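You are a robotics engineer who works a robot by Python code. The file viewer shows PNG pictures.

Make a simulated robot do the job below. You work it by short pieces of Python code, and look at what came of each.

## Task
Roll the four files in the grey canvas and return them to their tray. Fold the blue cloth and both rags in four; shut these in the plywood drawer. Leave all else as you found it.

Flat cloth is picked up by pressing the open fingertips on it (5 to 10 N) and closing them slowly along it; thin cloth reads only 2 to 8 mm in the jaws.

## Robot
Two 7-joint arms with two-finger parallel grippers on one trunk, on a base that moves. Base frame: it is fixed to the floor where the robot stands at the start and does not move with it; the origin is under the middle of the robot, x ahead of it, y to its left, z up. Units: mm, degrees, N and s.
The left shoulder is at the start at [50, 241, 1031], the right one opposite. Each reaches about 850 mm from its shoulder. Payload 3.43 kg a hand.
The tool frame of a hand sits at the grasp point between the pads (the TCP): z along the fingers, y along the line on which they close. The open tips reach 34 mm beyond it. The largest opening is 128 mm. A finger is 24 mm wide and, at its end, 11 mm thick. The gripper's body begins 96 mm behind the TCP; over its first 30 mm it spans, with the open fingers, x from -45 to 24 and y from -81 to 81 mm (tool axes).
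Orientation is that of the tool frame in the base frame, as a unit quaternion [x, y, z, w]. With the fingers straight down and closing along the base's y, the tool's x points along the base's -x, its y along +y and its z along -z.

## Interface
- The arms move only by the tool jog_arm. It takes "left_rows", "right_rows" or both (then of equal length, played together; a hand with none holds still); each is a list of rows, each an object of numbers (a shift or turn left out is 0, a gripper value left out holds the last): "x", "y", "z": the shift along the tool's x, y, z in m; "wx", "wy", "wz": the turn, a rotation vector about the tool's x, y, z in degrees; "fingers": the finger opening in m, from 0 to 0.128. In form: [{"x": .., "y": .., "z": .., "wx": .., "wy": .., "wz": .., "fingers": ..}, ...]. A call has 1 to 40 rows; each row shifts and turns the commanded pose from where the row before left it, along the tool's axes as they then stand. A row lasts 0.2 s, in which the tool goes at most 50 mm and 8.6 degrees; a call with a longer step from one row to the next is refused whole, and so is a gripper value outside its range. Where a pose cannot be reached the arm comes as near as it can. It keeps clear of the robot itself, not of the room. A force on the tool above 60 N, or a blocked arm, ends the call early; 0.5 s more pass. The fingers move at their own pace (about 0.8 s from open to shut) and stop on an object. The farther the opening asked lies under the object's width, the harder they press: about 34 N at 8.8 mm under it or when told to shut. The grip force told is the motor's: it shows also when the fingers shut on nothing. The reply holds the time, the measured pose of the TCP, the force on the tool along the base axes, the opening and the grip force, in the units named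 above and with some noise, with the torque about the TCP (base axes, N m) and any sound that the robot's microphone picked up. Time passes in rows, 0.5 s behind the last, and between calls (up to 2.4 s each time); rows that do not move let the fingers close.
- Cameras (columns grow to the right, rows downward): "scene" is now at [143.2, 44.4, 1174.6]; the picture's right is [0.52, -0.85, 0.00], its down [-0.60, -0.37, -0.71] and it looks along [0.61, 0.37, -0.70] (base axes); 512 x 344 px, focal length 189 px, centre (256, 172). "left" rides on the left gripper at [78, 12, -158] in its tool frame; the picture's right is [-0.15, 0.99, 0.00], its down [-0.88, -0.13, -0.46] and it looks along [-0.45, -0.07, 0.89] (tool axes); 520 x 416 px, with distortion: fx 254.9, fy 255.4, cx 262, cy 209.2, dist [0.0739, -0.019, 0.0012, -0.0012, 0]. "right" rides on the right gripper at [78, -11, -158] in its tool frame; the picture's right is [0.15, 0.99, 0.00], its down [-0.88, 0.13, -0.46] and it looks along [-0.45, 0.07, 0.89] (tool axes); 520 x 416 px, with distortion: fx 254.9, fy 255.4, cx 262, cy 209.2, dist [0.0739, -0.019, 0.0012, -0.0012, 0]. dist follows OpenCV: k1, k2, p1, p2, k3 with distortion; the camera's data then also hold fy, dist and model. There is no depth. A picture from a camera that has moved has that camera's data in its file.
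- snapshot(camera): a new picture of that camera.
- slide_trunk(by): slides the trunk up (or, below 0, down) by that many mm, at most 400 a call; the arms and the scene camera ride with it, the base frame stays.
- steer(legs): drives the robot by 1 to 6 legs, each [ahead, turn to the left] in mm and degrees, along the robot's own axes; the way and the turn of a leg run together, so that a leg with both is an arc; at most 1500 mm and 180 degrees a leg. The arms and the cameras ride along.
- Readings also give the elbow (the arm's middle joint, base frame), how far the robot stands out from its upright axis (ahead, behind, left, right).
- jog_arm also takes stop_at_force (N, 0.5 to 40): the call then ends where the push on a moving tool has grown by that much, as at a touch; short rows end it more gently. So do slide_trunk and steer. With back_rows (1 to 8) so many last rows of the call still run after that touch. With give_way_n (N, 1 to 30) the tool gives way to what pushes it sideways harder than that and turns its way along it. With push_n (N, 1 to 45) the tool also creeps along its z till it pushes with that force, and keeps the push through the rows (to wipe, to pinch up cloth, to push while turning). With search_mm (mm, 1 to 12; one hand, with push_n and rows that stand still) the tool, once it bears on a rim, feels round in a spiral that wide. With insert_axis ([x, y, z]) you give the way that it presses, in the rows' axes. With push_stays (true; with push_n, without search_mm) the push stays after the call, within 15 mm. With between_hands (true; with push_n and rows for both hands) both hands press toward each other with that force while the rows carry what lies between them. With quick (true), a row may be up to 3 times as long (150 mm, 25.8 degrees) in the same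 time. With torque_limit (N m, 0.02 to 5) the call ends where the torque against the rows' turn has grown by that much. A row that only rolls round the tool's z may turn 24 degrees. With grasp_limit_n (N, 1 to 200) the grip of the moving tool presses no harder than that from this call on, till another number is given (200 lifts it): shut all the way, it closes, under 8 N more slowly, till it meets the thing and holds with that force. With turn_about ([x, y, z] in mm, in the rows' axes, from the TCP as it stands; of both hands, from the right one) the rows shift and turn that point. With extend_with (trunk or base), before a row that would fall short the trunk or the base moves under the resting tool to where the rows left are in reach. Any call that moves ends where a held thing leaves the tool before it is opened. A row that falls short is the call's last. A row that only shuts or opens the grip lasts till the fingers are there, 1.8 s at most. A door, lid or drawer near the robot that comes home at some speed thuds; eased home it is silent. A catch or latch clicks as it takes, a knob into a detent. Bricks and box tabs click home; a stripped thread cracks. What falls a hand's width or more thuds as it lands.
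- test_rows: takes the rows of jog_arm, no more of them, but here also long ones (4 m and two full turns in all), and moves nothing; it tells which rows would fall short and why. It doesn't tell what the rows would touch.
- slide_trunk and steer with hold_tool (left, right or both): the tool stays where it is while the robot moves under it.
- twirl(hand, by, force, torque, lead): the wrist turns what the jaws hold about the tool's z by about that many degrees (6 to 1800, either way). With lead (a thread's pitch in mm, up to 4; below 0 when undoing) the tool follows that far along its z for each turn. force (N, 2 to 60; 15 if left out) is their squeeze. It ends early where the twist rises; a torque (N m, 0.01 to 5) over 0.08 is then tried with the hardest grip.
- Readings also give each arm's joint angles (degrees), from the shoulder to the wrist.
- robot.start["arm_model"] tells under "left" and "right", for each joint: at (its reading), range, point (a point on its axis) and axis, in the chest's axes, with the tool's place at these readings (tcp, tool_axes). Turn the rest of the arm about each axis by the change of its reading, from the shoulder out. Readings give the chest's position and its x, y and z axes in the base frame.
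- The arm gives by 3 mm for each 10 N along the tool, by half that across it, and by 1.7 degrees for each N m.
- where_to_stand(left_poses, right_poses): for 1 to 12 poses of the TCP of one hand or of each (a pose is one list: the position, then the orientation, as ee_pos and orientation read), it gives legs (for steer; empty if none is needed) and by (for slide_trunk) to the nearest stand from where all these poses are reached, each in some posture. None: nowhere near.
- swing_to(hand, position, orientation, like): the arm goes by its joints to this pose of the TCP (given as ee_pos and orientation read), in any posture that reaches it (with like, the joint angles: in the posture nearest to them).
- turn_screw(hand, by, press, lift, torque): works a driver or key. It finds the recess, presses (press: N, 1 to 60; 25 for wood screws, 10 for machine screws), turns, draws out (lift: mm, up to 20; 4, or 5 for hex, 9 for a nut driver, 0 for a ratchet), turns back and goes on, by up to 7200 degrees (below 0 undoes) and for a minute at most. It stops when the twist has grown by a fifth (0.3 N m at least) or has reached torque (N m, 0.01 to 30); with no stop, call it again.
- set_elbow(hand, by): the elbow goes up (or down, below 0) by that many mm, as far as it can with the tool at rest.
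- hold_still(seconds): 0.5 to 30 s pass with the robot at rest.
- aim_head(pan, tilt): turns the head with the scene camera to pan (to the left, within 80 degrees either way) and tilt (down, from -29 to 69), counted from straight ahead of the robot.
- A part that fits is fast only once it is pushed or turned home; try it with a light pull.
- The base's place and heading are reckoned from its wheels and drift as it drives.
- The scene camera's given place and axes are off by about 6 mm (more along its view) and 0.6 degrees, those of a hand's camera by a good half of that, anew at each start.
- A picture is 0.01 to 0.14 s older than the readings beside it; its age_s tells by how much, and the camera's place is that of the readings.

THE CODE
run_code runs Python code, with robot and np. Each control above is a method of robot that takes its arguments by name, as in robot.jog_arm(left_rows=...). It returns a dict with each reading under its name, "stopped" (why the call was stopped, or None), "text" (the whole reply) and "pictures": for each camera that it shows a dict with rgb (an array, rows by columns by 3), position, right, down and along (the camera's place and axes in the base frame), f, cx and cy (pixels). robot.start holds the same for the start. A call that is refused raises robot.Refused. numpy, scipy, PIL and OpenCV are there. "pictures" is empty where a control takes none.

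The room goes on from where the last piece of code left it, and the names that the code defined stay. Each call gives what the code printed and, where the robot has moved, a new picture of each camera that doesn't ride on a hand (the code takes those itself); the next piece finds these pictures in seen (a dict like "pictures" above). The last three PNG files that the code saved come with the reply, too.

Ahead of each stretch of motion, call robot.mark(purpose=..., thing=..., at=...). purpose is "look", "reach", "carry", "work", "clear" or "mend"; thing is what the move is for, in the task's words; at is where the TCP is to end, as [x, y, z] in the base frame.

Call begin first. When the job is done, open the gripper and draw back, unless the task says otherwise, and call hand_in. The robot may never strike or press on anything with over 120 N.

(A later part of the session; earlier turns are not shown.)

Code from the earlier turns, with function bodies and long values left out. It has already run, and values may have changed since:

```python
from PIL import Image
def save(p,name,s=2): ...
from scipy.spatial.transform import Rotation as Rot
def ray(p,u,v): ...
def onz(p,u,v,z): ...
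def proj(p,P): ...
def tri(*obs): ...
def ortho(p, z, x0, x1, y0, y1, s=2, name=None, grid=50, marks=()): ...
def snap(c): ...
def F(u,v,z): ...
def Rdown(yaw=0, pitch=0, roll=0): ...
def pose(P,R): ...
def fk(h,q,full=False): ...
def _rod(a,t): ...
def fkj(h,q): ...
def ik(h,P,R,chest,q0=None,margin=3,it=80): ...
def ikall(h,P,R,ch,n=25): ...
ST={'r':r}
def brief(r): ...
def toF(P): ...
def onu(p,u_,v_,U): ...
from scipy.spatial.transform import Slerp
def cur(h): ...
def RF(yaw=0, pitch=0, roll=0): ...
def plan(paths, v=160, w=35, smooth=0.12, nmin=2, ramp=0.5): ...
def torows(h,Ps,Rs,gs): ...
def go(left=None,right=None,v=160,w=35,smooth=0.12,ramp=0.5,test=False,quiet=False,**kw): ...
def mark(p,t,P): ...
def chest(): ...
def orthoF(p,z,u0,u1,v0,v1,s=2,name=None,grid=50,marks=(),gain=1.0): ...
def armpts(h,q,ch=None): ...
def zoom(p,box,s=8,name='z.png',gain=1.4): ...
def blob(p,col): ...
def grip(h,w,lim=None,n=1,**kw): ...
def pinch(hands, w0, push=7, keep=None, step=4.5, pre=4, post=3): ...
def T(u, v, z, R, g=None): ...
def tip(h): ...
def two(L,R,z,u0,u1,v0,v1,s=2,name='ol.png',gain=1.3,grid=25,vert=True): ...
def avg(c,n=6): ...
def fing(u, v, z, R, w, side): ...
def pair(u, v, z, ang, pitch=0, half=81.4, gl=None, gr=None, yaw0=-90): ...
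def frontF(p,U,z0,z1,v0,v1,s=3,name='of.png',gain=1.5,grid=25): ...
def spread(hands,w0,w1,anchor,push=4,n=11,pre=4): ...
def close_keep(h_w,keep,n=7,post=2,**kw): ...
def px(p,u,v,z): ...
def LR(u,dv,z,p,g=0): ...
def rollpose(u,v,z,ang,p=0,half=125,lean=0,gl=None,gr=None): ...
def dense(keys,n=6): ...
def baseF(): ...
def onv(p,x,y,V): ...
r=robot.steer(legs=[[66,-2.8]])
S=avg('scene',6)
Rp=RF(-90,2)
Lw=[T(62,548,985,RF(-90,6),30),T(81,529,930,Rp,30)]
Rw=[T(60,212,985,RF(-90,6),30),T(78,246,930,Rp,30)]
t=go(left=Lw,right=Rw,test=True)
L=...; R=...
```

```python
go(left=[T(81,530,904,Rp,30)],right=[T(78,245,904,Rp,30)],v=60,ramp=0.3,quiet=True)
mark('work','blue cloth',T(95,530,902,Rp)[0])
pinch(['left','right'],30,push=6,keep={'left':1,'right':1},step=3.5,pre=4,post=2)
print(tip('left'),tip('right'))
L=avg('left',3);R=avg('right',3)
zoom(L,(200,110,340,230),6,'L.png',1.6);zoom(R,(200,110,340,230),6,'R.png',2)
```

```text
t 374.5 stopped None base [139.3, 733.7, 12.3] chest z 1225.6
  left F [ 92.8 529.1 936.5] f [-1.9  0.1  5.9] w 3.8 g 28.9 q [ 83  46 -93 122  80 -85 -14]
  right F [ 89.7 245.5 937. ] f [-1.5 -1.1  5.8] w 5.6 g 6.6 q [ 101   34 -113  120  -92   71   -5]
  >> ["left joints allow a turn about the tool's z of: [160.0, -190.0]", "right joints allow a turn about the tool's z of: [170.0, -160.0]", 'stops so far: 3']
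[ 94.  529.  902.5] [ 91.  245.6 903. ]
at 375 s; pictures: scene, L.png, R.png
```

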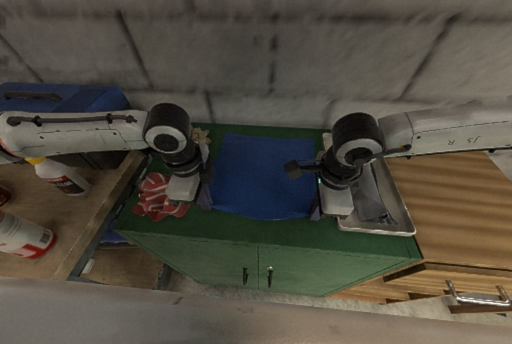

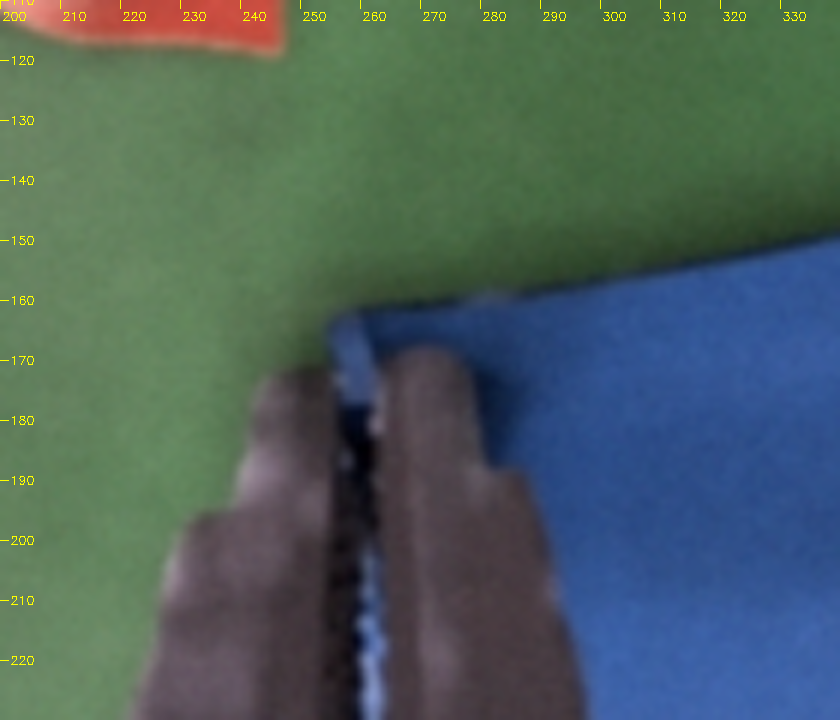

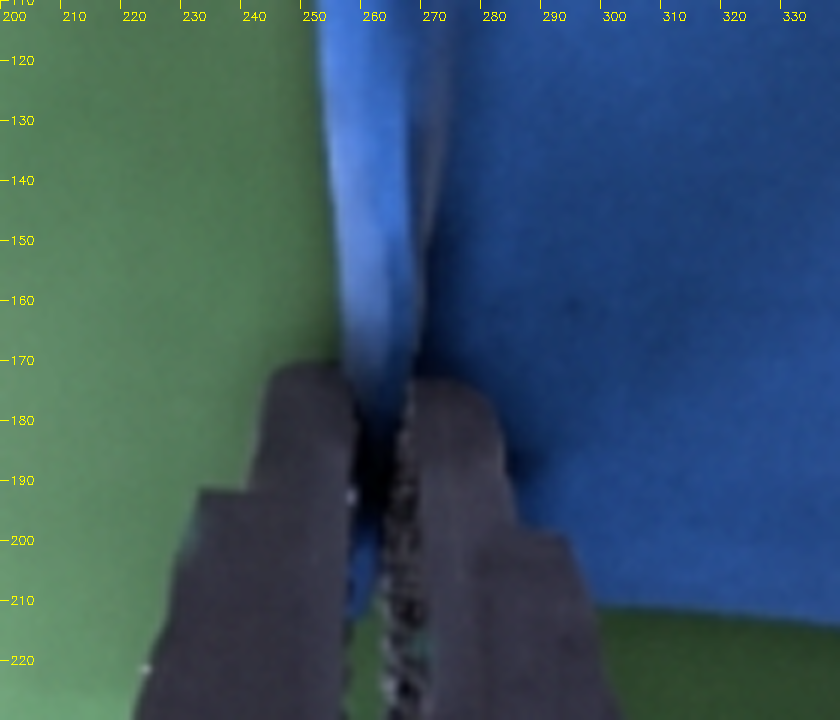

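```python
def BL(u,z,p=0,dv=0,g=0,sp=0): return T(u+1.5,529+dv+sp,z,RF(-90,p),g),T(u-1.5,245.5+dv-sp,z,RF(-90,p),g)
w=[BL(85,908,2),BL(55,918,2),BL(60,935,2),BL(110,975,2,-1),BL(175,1030,2,-3)]
Lw=[x[0] for x in w];Rw=[x[1] for x in w]
t=go(left=Lw,right=Rw,test=True)
if 'every row' in t['text']:
    mark('work','blue cloth',Lw[-1][0])
    go(left=Lw,right=Rw,v=80,w=25,ramp=0.6,grasp_limit_n=30)
    L=avg('left',3);R=avg('right',3);S=avg('scene',3)
    save(L,'L.png',2);save(R,'R.png',2);two(L,R,902,0,450,180,600,s=1.6,vert=False,grid=25,gain=1.5)
```

```text
10 rows; every row is in reach
t 378.2 stopped None base [139.3, 733.8, 12.3] chest z 1224.5
  left F [ 176.1  526.7 1061. ] f [-0.7 -0.3 -0.3] w 3.8 g 29.2 q [ 96  39 -84 102  94 -97 -27]
  right F [ 172.6  242.6 1061.2] f [-1.7  1.   0.3] w 3.8 g 29.1 q [ 111   32 -104  101  -75   84  -23]
  >> ["left joints allow a turn about the tool's z of: [140.0, -200.0]", "right joints allow a turn about the tool's z of: [210.0, -150.0]", 'stops so far: 3']
  ! left off by [ 0.6  0.9 -3. ]
at 378 s; pictures: scene, L.png, R.png, ol.png
```

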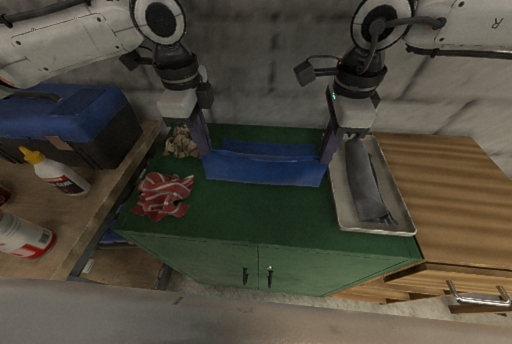

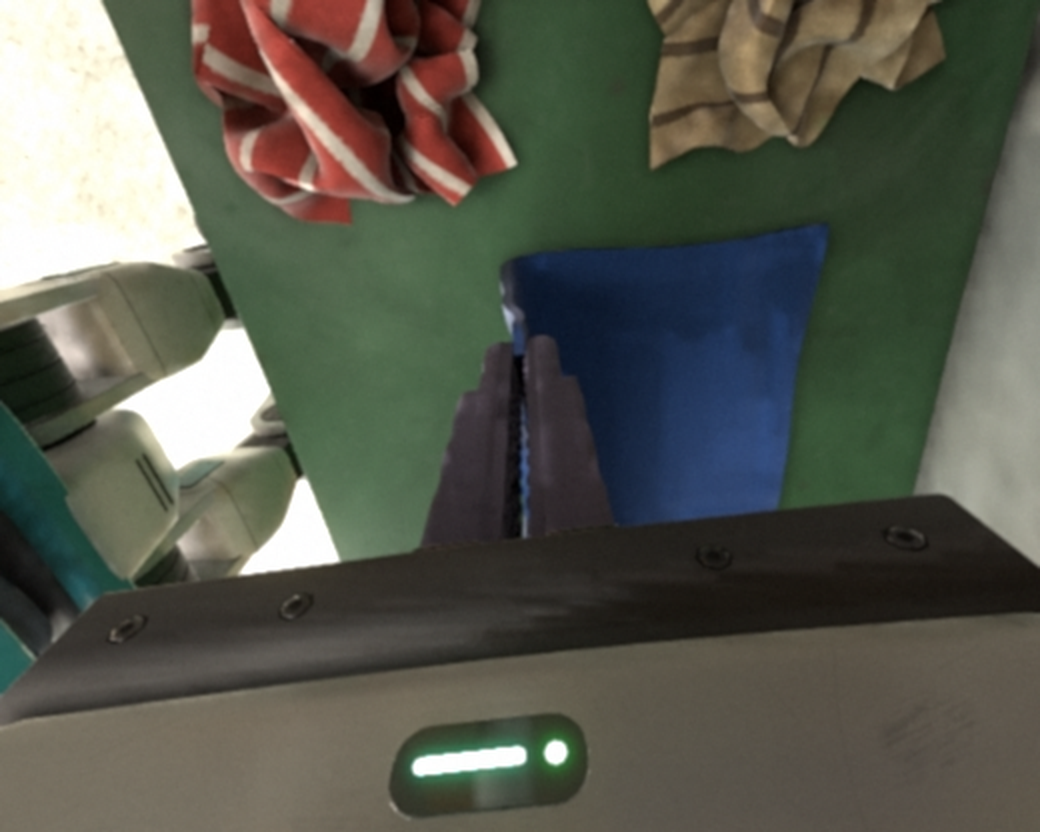

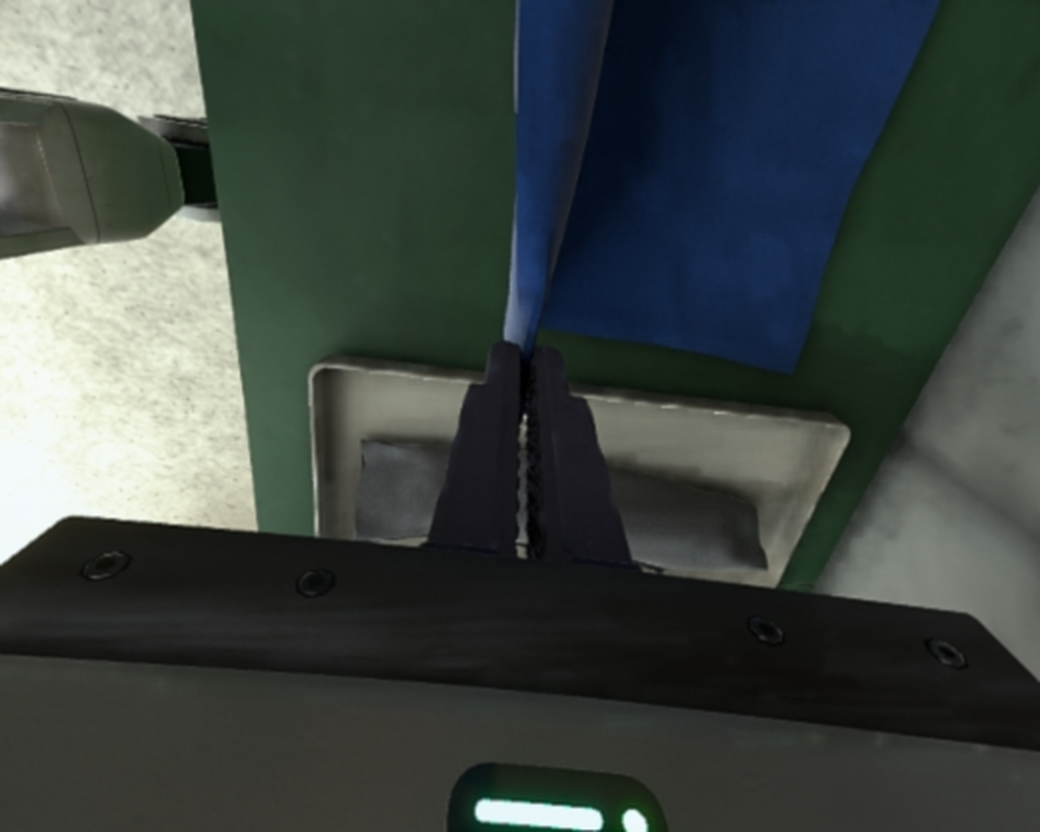

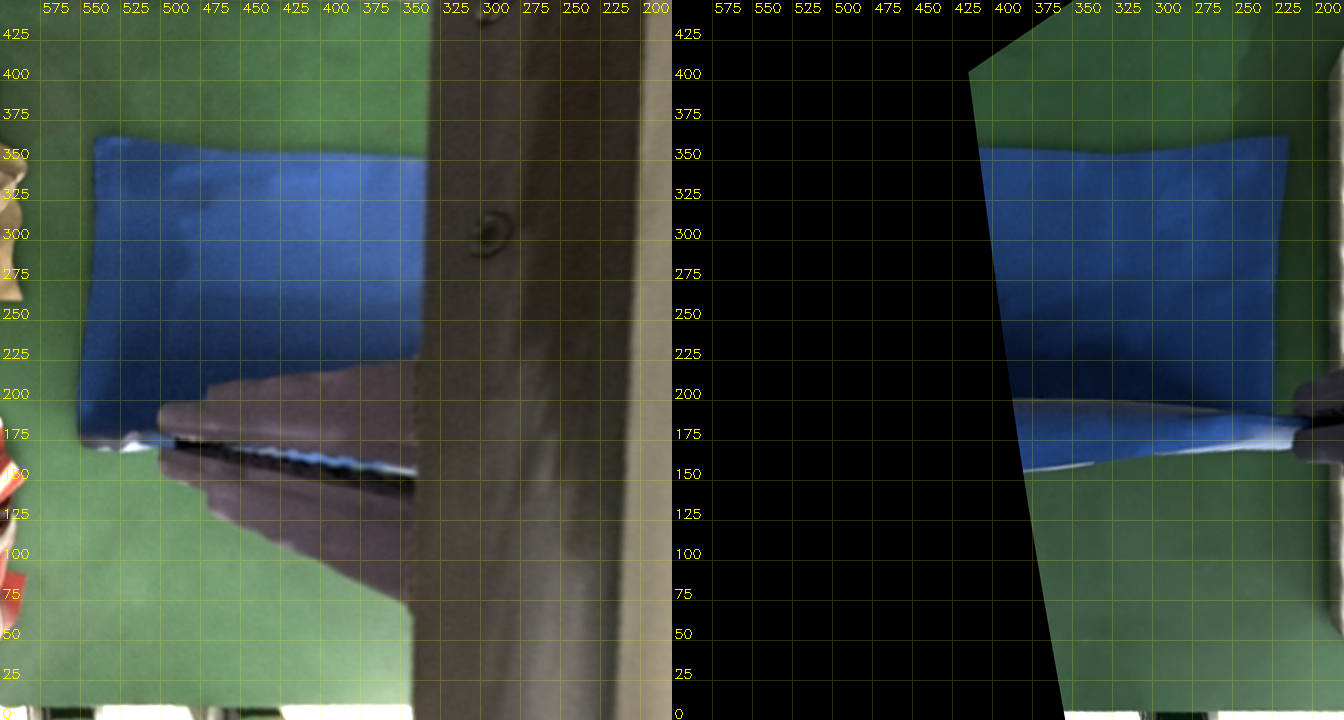

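```python
def BL(u,z,p=0,dv=0,g=0,sp=0): return T(u,529+dv+sp,z,RF(-90,p),g),T(u,245.5+dv-sp,z,RF(-90,p),g)
w=[BL(205,1030,2,-4),BL(272,982,2,-6),BL(325,938,3,-8,sp=1),BL(346,916,3,-8,sp=1)]
Lw=[x[0] for x in w];Rw=[x[1] for x in w]
t=go(left=Lw,right=Rw,test=True)
if 'every row' in t['text']:
    mark('work','blue cloth',Lw[-1][0])
    go(left=Lw,right=Rw,v=85,w=25,ramp=0.6)
    L=avg('left',3);R=avg('right',3);S=avg('scene',3)
    save(L,'L.png',2);save(R,'R.png',2);two(L,R,904,150,450,180,600,s=1.8,vert=False,grid=25,gain=1.5)
```

```text
10 rows; every row is in reach
t 381.7 stopped None base [139.3, 733.7, 12.3] chest z 1225.9
  left F [344.6 522.3 948.7] f [-0.9  0.2 -1.2] w 3.8 g 28.8 q [ 85  15 -88  48  85 -85 -57]
  right F [344.8 236.6 949.3] f [-0.7  1.9  0.4] w 3.8 g 28.5 q [  92   11 -105   47  -80   78  -54]
  >> ["left joints allow a turn about the tool's z of: [110.0, -230.0]", "right joints allow a turn about the tool's z of: [230.0, -110.0]", 'stops so far: 3']
at 382 s; pictures: scene, L.png, R.png, ol.png
```

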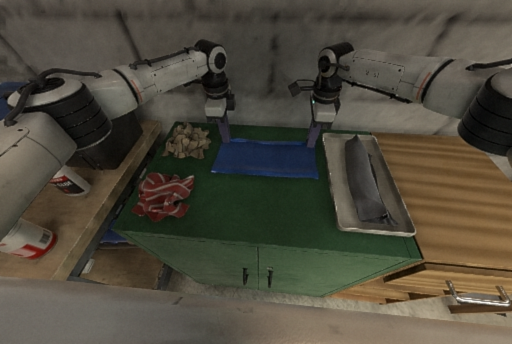

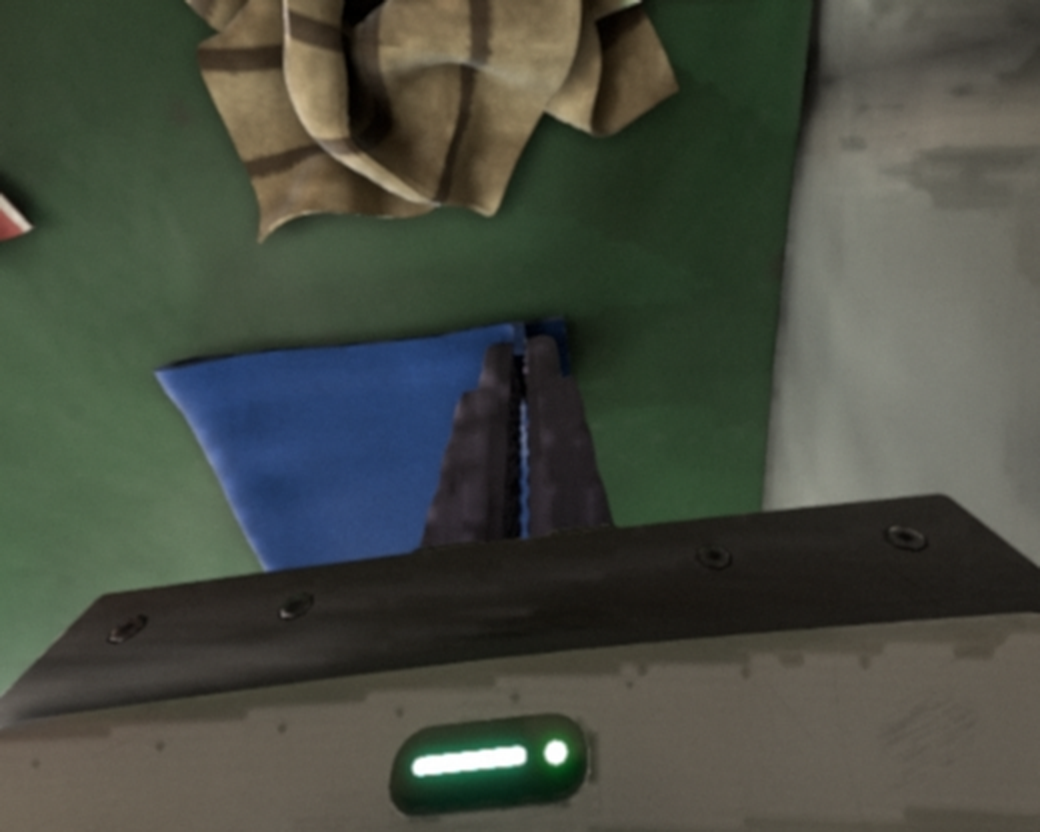

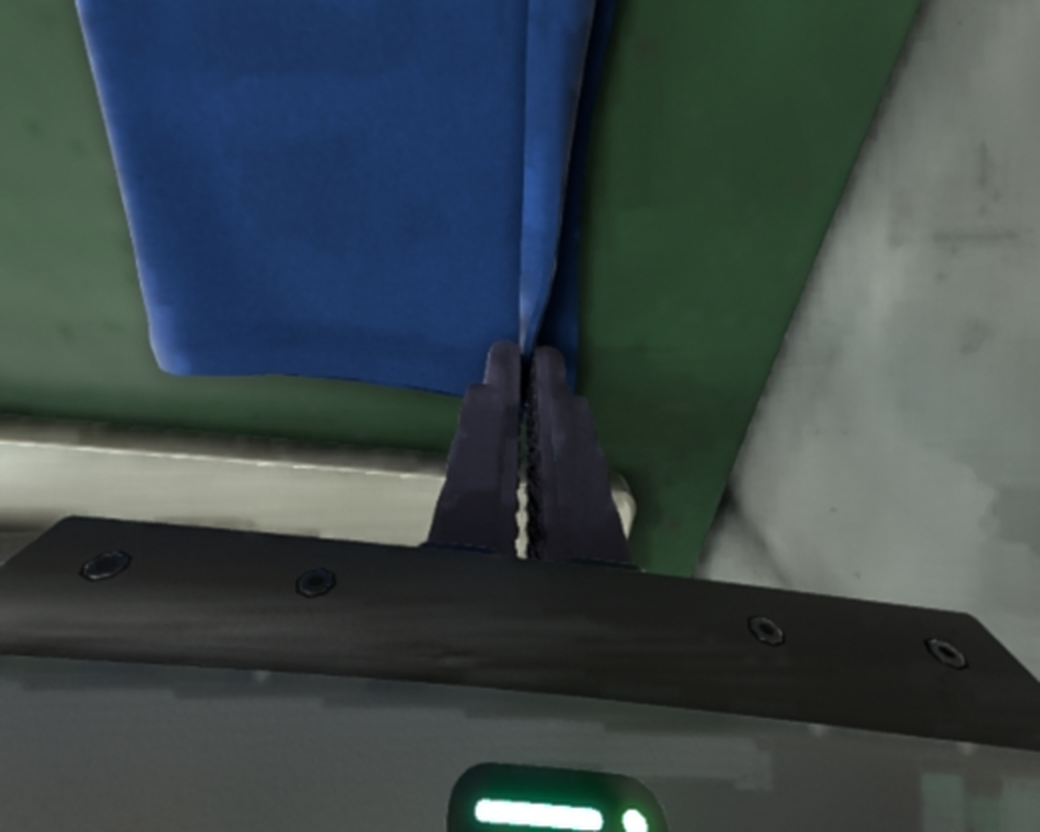

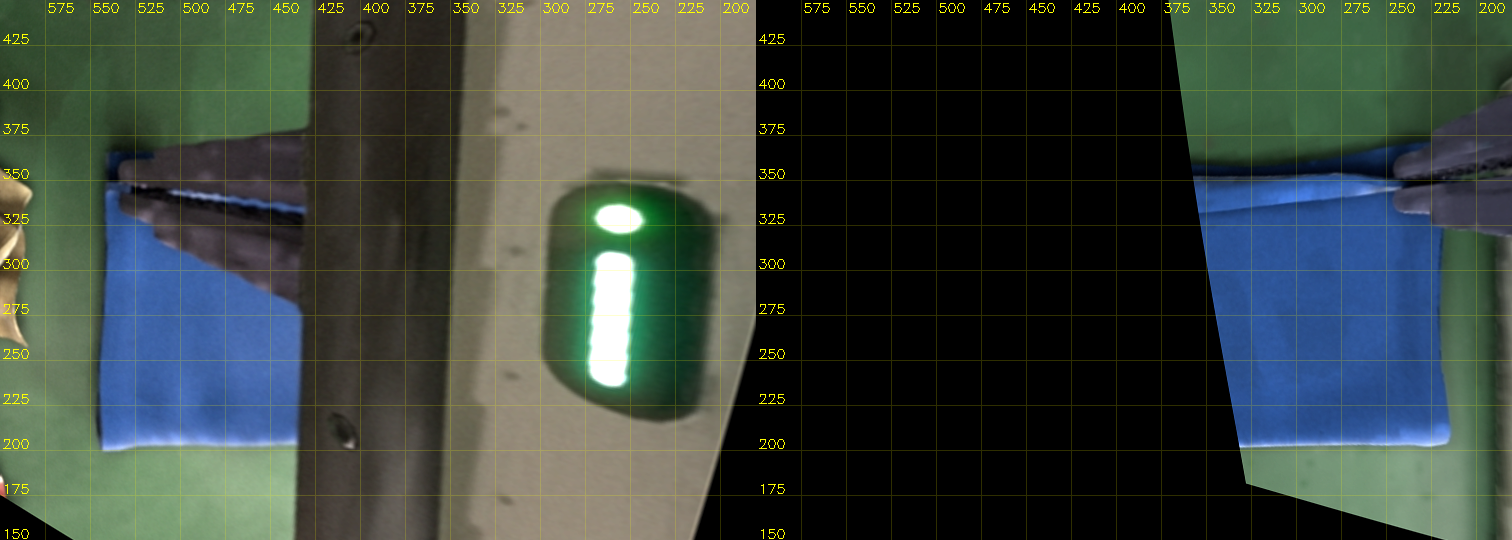

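```python
def seq(Lw,Rw,n=8):
    # test a chain of waypoints with few long rows
    rows={}
    for h,W in(('left',Lw),('right',Rw)):
        if W is None: continue
        P,R=cur(h); Ps=[];Rs=[];gs=[]
        for x in W:
            sl=Slerp([0,1],Rot.concatenate([R,x[1]]))
            for s in np.linspace(0,1,n+1)[1:]: Ps.append(P*(1-s)+x[0]*s);Rs.append(sl(s));gs.append(None if x[2] is None else x[2]/1000)
            P,R=x[0],x[1]
        rows[h+'_rows']=torows(h,Ps,Rs,gs)
    return robot.test_rows(**rows)['text']
for pf,pn in [(5,12),(5,16),(5,20),(8,24)]:
    Lw=[T(335,528,965,RF(-130,12),30),T(338,533,935,RF(-180,pf),32),T(338,533,903,RF(-180,pf),32),T(338,385,1035,RF(-180,pf+6,-8),0),T(338,236,918,RF(-180,pf+8,-22),0)]
    Rw=[T(280,330,975,RF(-55,10),30),T(222,535,935,RF(0,pn),32),T(222,535,903,RF(0,pn),32),T(222,385,1035,RF(0,pn+4,5),0),T(222,236,918,RF(0,pn+4,10),0)]
    print(pf,pn,seq(Lw,Rw,6))
```

```text
5 12 right hand would fall short: row 12, 13, 14, 15, 16, 17, 18 (row 12: the arm would meet the robot's body; short by 27.0 mm and 7.0 degrees; another posture of the arm reaches the last pose; with extend_with the robot looks for a place from which the rows are in reach)
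5 16 right hand would fall short: row 12, 13, 14, 15, 16, 17, 18 (row 12: the arm would meet the robot's body; short by 23.0 mm and 6.0 degrees; another posture of the arm reaches the last pose; with extend_with the robot looks for a place from which the rows are in reach)
5 20 right hand would fall short: row 12, 13, 14, 15, 16, 17, 18 (row 12: the arm would meet the robot's body; short by 18.0 mm and 5.0 degrees; another posture of the arm reaches the last pose; with extend_with the robot looks for a place from which the rows are in reach)
8 24 right hand would fall short: row 12, 13, 14, 15, 16, 17, 18 (row 12: the arm would meet the robot's body; short by 18.0 mm and 5.0 degrees; another posture of the arm reaches the last pose; with extend_with the robot looks for a place from which the rows are in reach)
at 382 s; pictures: scene
```

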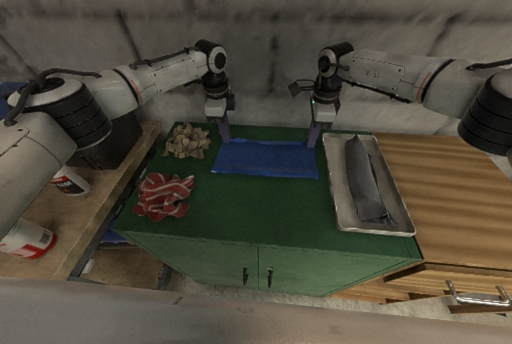

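```python
for pf,pn in [(4,10),(5,14),(5,18),(8,24)]:
    Rw=[T(335,232,965,RF(-130,12),30),T(338,226,935,RF(-180,pf),32),T(338,226,903,RF(-180,pf),32),T(338,375,1035,RF(-180,pf+6,10),0),T(338,527,918,RF(-180,pf+10,27),0)]
    Lw=[T(280,430,975,RF(-55,10),30),T(222,226,935,RF(0,pn),32),T(222,226,903,RF(0,pn),32),T(222,375,1035,RF(0,pn+4,-5),0),T(222,527,918,RF(0,pn+4,-10),0)]
    print(pf,pn,seq(Lw,Rw,6))
ch=chest()
for h,W in(('left',Lw),('right',Rw)):
    q=np.array(ST['r'][h+'_joint angles'])
    for x in W:
        q,e=ik(h,x[0],x[1],ch,q); a=armpts(h,q)
        print(h,q.round(),round(e,1),'elbow',a[1].round(),'wrist',a[2].round())
```

```text
4 10 every row is in reach
5 14 every row is in reach
5 18 every row is in reach
8 24 every row is in reach
left [ 90.  18. -87.  79.  81. -88.   5.] 0.1 elbow [  68.  681. 1227.] wrist [ 233.  430. 1241.]
left [ 84. -11. -91.  74.  60. -86.  86.] 0.0 elbow [  66.  523. 1193.] wrist [ 112.  226. 1182.]
left [ 81. -12. -94.  72.  58. -83.  87.] 0.0 elbow [  64.  521. 1177.] wrist [ 112.  226. 1150.]
left [ 92.  21. -83. 108.  66. -90.  85.] 0.0 elbow [  64.  695. 1238.] wrist [  96.  399. 1273.]
left [ 77.  54. -89. 120.  55. -66.  70.] 0.0 elbow [ -39.  841. 1181.] wrist [  97.  574. 1153.]
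right [ 101.   21. -108.   71.  -85.   72.   -1.] 0.0 elbow [  63.   28. 1275.] wrist [ 279.  232. 1229.]
right [  97.   18. -109.   63.  -81.   73.   44.] 0.2 elbow [  69.   42. 1258.] wrist [ 301.  226. 1202.]
right [  94.   18. -110.   62.  -83.   70.   44.] 0.0 elbow [  71.   45. 1242.] wrist [ 300.  226. 1170.]
right [ 104.    7. -102.   60.  -78.   72.   51.] 0.1 elbow [  72.  105. 1295.] wrist [ 273.  328. 1293.]
right [  86.   -7. -101.   47.  -83.   48.   48.] 0.1 elbow [  74.  177. 1200.] wrist [ 264.  404. 1147.]
at 382 s; pictures: scene
```

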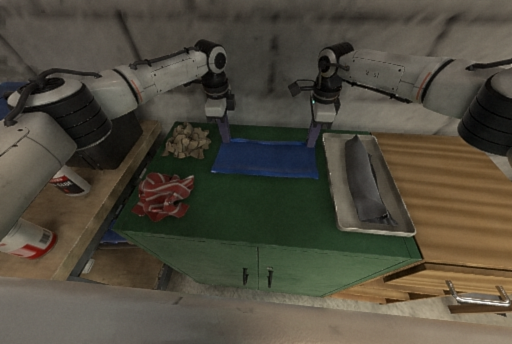

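```python
print('elbow earlier',armpts('left',np.array([83,46,-93,122,80,-85,-14.]))[1], ST['r']['left_elbow'],armpts('left',np.array(ST['r']['left_joint angles']))[1],toF(ST['r']['left_elbow']))
mark('clear','blue cloth',T(350,522,950,RF(-90,3))[0])
rows=[{'y':0.002,'z':0.003,'fingers':0.012},{'y':0.003,'z':0.002,'fingers':0.020},{'y':0.001,'fingers':0.020},{'z':-0.003,'fingers':0.020}]
r=robot.jog_arm(left_rows=rows,right_rows=rows,grasp_limit_n=200);brief(r)
Rw=[T(350,237,940,RF(-90,5),20),T(338,234,965,RF(-135,11),30),T(338,229,935,RF(-180,5),30)]
Lw=[T(350,521,940,RF(-90,5),20),T(265,420,975,RF(-45,15),30),T(224,229,937,RF(0,20),30)]
t=go(left=Lw,right=Rw,v=180,w=45,test=True)
if 'every row' in t['text']:
    mark('reach','blue cloth',Lw[-1][0])
    go(left=Lw,right=Rw,v=180,w=45)
    L=avg('left',4);R=avg('right',4);S=avg('scene',3)
    save(L,'L.png',2);save(R,'R.png',2);two(L,R,904,170,400,160,390,s=3,vert=False,grid=10,gain=1.6)
```

```text
elbow earlier [  -5.7  812.4 1196.8] [423.0, 1106.0, 1201.0] [  70.3  666.7 1200.4] [  70.   667.3 1201. ]
t 383.0 stopped None base [139.3, 733.7, 12.3] chest z 1225.9
  left F [350.4 523.2 947.8] f [ 0.  -0.5 -1.7] w 19.9 g 0.1 q [ 85  14 -88  45  85 -84 -59]
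  right F [350.9 235.8 947.8] f [-1.3  1.4  0. ] w 19.9 g 0.0 q [  91   10 -105   44  -80   78  -56]
  >> ["left joints allow a turn about the tool's z of: [110.0, -230.0]", "right joints allow a turn about the tool's z of: [230.0, -110.0]", 'stops so far: 3']
14 rows; every row is in reach
Traceback (most recent call last):
  File "code103", line 11, in <module>
    go(left=Lw,right=Rw,v=180,w=45)
    ~~^^^^^^^^^^^^^^^^^^^^^^^^^^^^^
  File "code11", line 53, in go
    r=robot.jog_arm(**{k:x[a:a+40] for k,x in rows.items()},**kw); ST['r']=r
Refused: row 3 steps farther than a row can; nothing moved
at 383 s; pictures: scene
```

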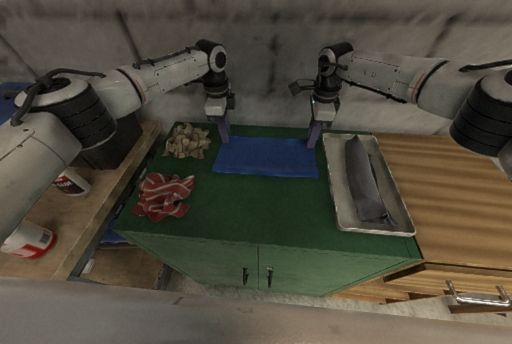

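```python
go(left=Lw,right=Rw,v=180,w=40)
L=avg('left',4);R=avg('right',4);S=avg('scene',3)
save(L,'L.png',2);save(R,'R.png',2);two(L,R,904,170,400,160,390,s=3,vert=False,grid=10,gain=1.6)
```

```text
t 386.5 stopped None base [139.3, 733.8, 12.3] chest z 1222.6
  left F [213.2 228.2 967.7] f [ 1.   4.1 -1.4] w 29.7 g 0.0 q [ 85 -12 -90  69  65 -86  82]
  right F [334.5 228.8 968.2] f [ 0.2 -0.6  0.8] w 30.1 g 0.0 q [  97   16 -110   57  -78   75   40]
  >> ["left joints allow a turn about the tool's z of: [250.0, -100.0]", "right joints allow a turn about the tool's z of: [130.0, -210.0]", 'stops so far: 3']
at 386 s; pictures: scene, L.png, R.png, ol.png
```

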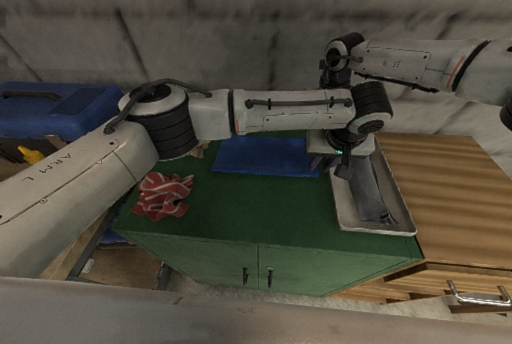

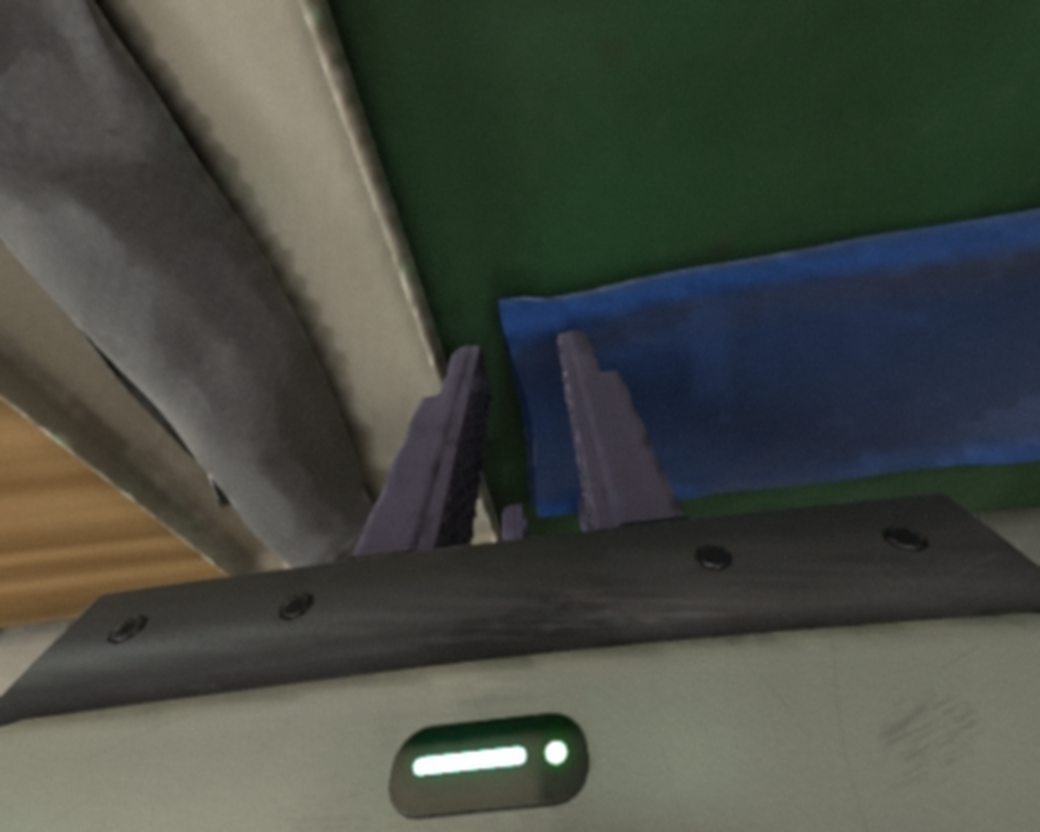

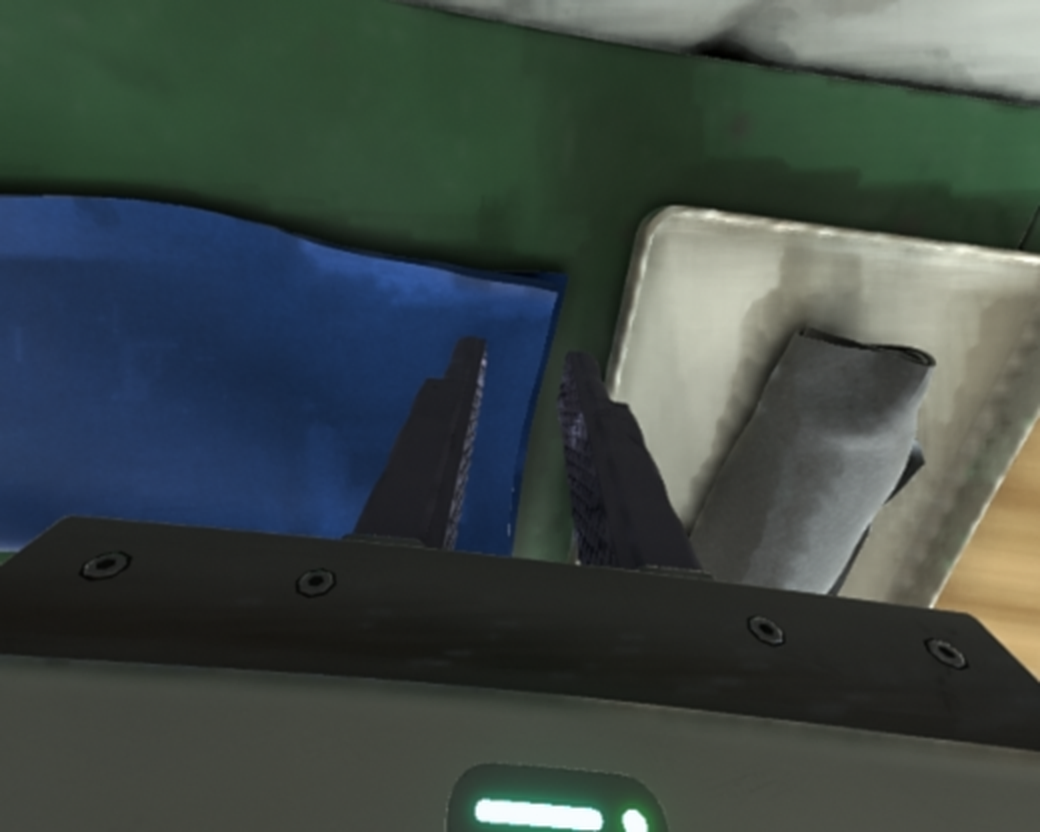

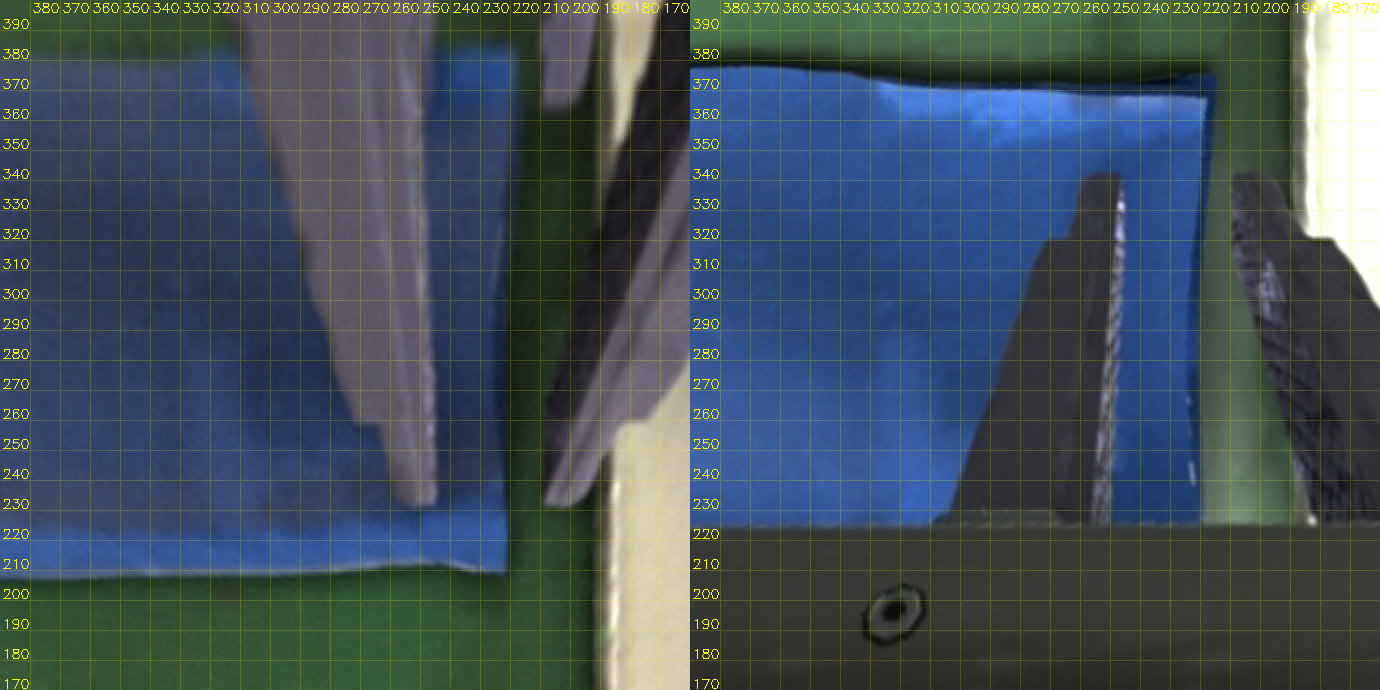

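```python
Lw=[T(229,231,909.5,RF(0,20),30)];Rw=[T(344,229,906.5,RF(-180,5),30)]
t=go(left=Lw,right=Rw,v=60,ramp=0.3,test=True)
if 'every row' in t['text']:
    go(left=Lw,right=Rw,v=60,ramp=0.3,quiet=True)
    mark('work','blue cloth',T(229,245,907,RF(0,20))[0])
    pinch(['left','right'],30,push=6,keep={'left':1,'right':-1},step=3.5,pre=3,post=1)
    print(tip('left'),tip('right'))
    L=avg('left',3);R=avg('right',3)
    zoom(L,(190,110,330,230),6,'L.png',2);zoom(R,(190,110,330,230),6,'R.png',1.8)
```

```text
4 rows; every row is in reach
t 395.2 stopped None base [139.3, 733.7, 12.3] chest z 1222.7
  left F [219.1 243.6 939.4] f [0.9 0.7 6.9] w 8.8 g 14.3 q [ 82  -9 -92  71  63 -84  82]
  right F [340.8 242.3 940.3] f [-1.3 -2.   5.9] w 8.8 g 13.5 q [  94   12 -110   52  -78   73   39]
  >> ["left joints allow a turn about the tool's z of: [250.0, -100.0]", "right joints allow a turn about the tool's z of: [130.0, -210.0]", 'stops so far: 3']
[230.7 243.5 907.4] [343.8 242.4 906.4]
at 395 s; pictures: scene, L.png, R.png
```

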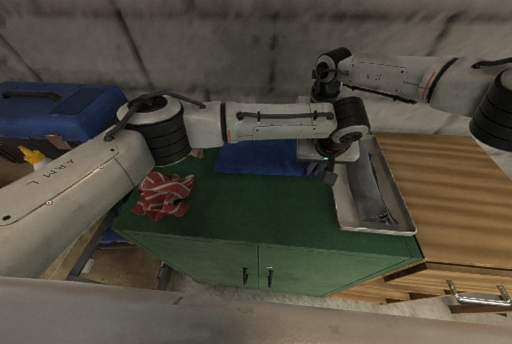

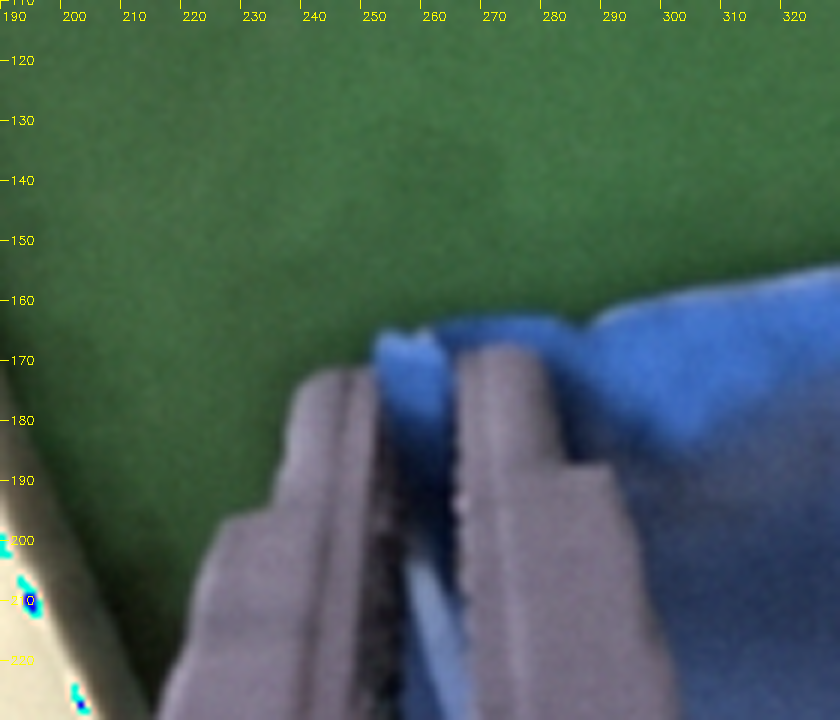

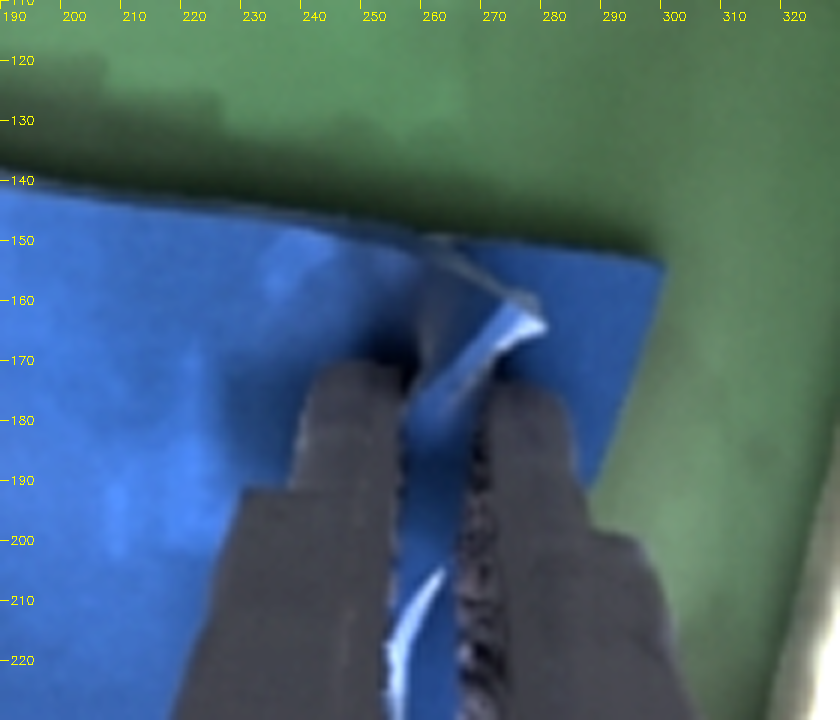

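```python
Rr=RF(-180,5)
mark('mend','blue cloth',T(344,241,905,Rr)[0])
go(right=[T(344,241,912,Rr,26),T(343,241,930,Rr,26)],v=45,ramp=0.3,quiet=True)
R=avg('right',2);zoom(R,(190,110,330,230),6,'R.png',1.8)
```

```text
at 397 s; pictures: scene, R.png
```

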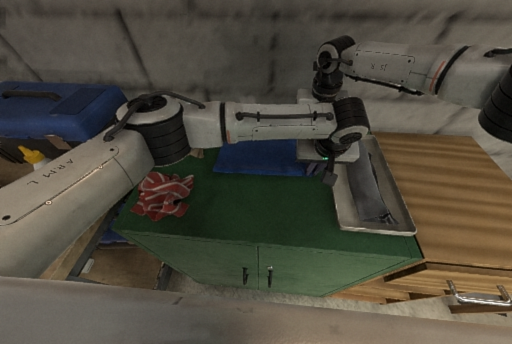

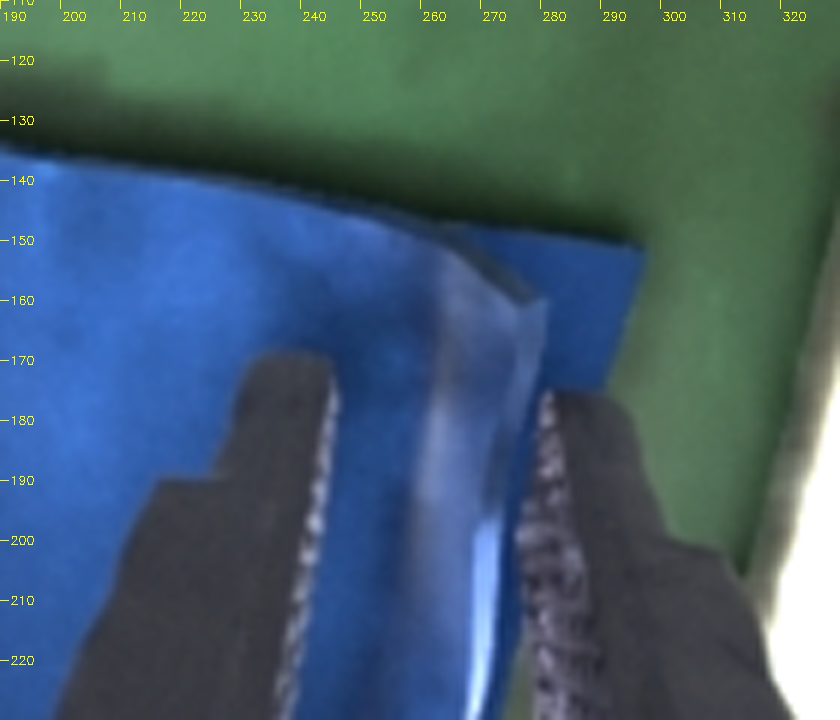

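```python
Rr=RF(-180,4,4)
go(right=[T(345,241,907,Rr,26)],v=50,ramp=0.3,quiet=True)
def pinch2(hands,w0,push=6,keep=None,step=3.5,pre=3,post=1,lim=200):
    keep=keep or {}; n=int(np.ceil(w0/step)); ws=np.linspace(w0,0,n+1); kw={}
    for h in hands:
        k=keep.get(h,0)
        kw[h+'_rows']=[{'x':0.}]*pre+[{'y':float(k*(ws[i]-ws[i+1])/2000*(1 if ws[i]>6 else 0)),'x':1e-4*(-1)**i,'fingers':float(ws[i+1]/1000)} for i in range(n)]+[{'fingers':0.}]*post
    r=robot.jog_arm(**kw,push_n=push,grasp_limit_n=lim); brief(r); return r
pinch2(['right'],26,push=7)
print(tip('left'),tip('right'))
L=avg('left',3);R=avg('right',3)
zoom(L,(190,110,330,230),6,'L.png',2);zoom(R,(190,110,330,230),6,'R.png',1.8)
```

```text
t 406.8 stopped None base [139.3, 733.7, 12.3] chest z 1222.7
  left F [218.9 243.9 939.5] f [1.3 0.7 6.4] w 8.8 g 14.3 q [ 82  -9 -92  71  62 -84  82]
  right F [343.  240.1 939.5] f [-0.1  1.8  8. ] w 5.9 g 34.0 q [  92   14 -107   50  -76   73   35]
  >> ["right joints allow a turn about the tool's z of: [140.0, -200.0]", 'stops so far: 3']
[230.7 243.9 907.6] [345.3 242.6 905.7]
at 407 s; pictures: scene, L.png, R.png
```

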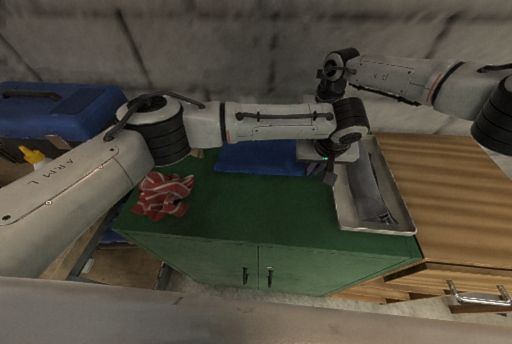

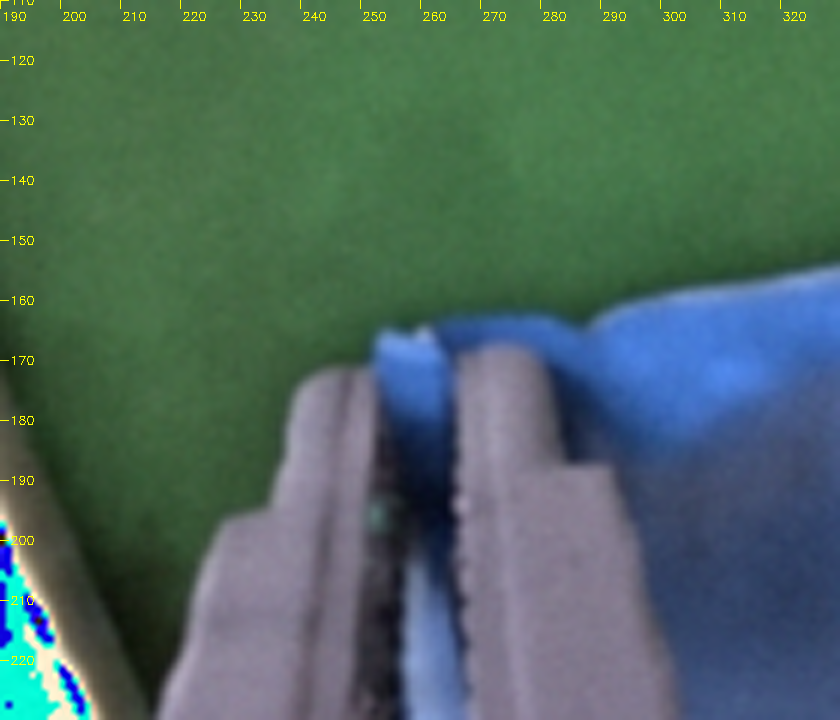

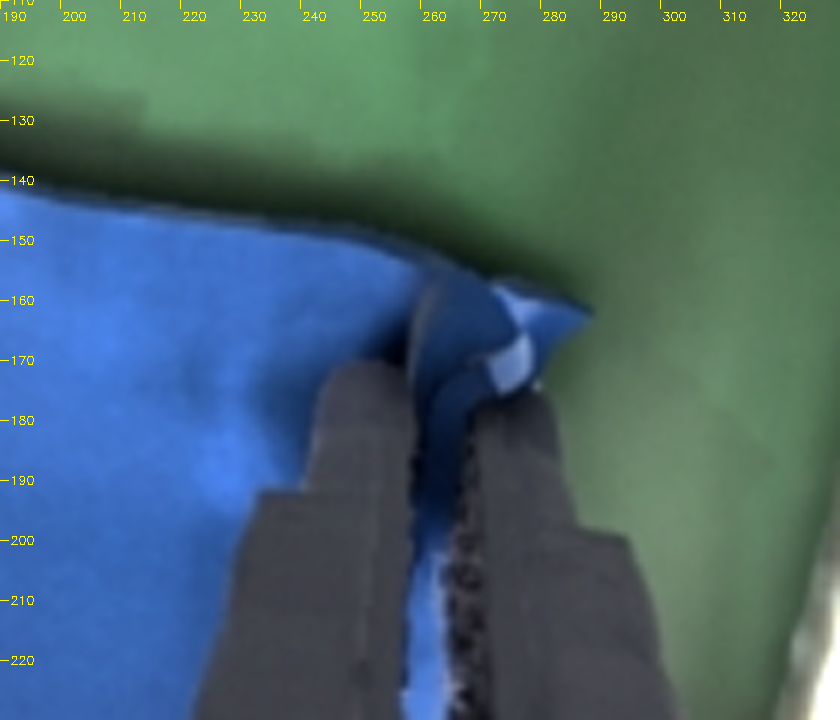

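```python
Lw=[T(230.7,250,918,RF(0,20),0),T(230,305,970,RF(0,21,-1),0),T(229,368,1028,RF(0,22,-2),0)]
Rw=[T(345.3,249,917,RF(-180,5,4),0),T(344.6,304,970,RF(-180,8,7),0),T(343.6,367,1028,RF(-180,11,11),0)]
t=go(left=Lw,right=Rw,v=80,test=True)
if 'every row' in t['text']:
    mark('work','blue cloth',Lw[-1][0])
    go(left=Lw,right=Rw,v=80,w=25,ramp=0.6,grasp_limit_n=30)
    L=avg('left',3);R=avg('right',3);S=avg('scene',3)
    save(L,'L.png',2);save(R,'R.png',2);two(L,R,904,170,400,330,600,s=2.6,vert=False,grid=10,gain=1.6)
```

```text
14 rows; every row is in reach
t 410.0 stopped None base [139.3, 733.7, 12.3] chest z 1223.6
  left F [ 217.4  370.3 1056.5] f [-0.9 -0.4  0.1] w 7.3 g 27.7 q [ 91  16 -82  98  71 -93  80]
  right F [ 337.7  360.6 1055.7] f [-0.7  2.   0. ] w 5.6 g 34.2 q [ 102    6 -101   54  -75   74   46]
  >> ["left joints allow a turn about the tool's z of: [250.0, -100.0]", "right joints allow a turn about the tool's z of: [130.0, -210.0]", 'stops so far: 3']
  ! left off by [ 0.8  1.3 -3. ]
  ! right off by [ 0.4  0.2 -5.1]
at 410 s; pictures: scene, L.png, R.png, ol.png
```

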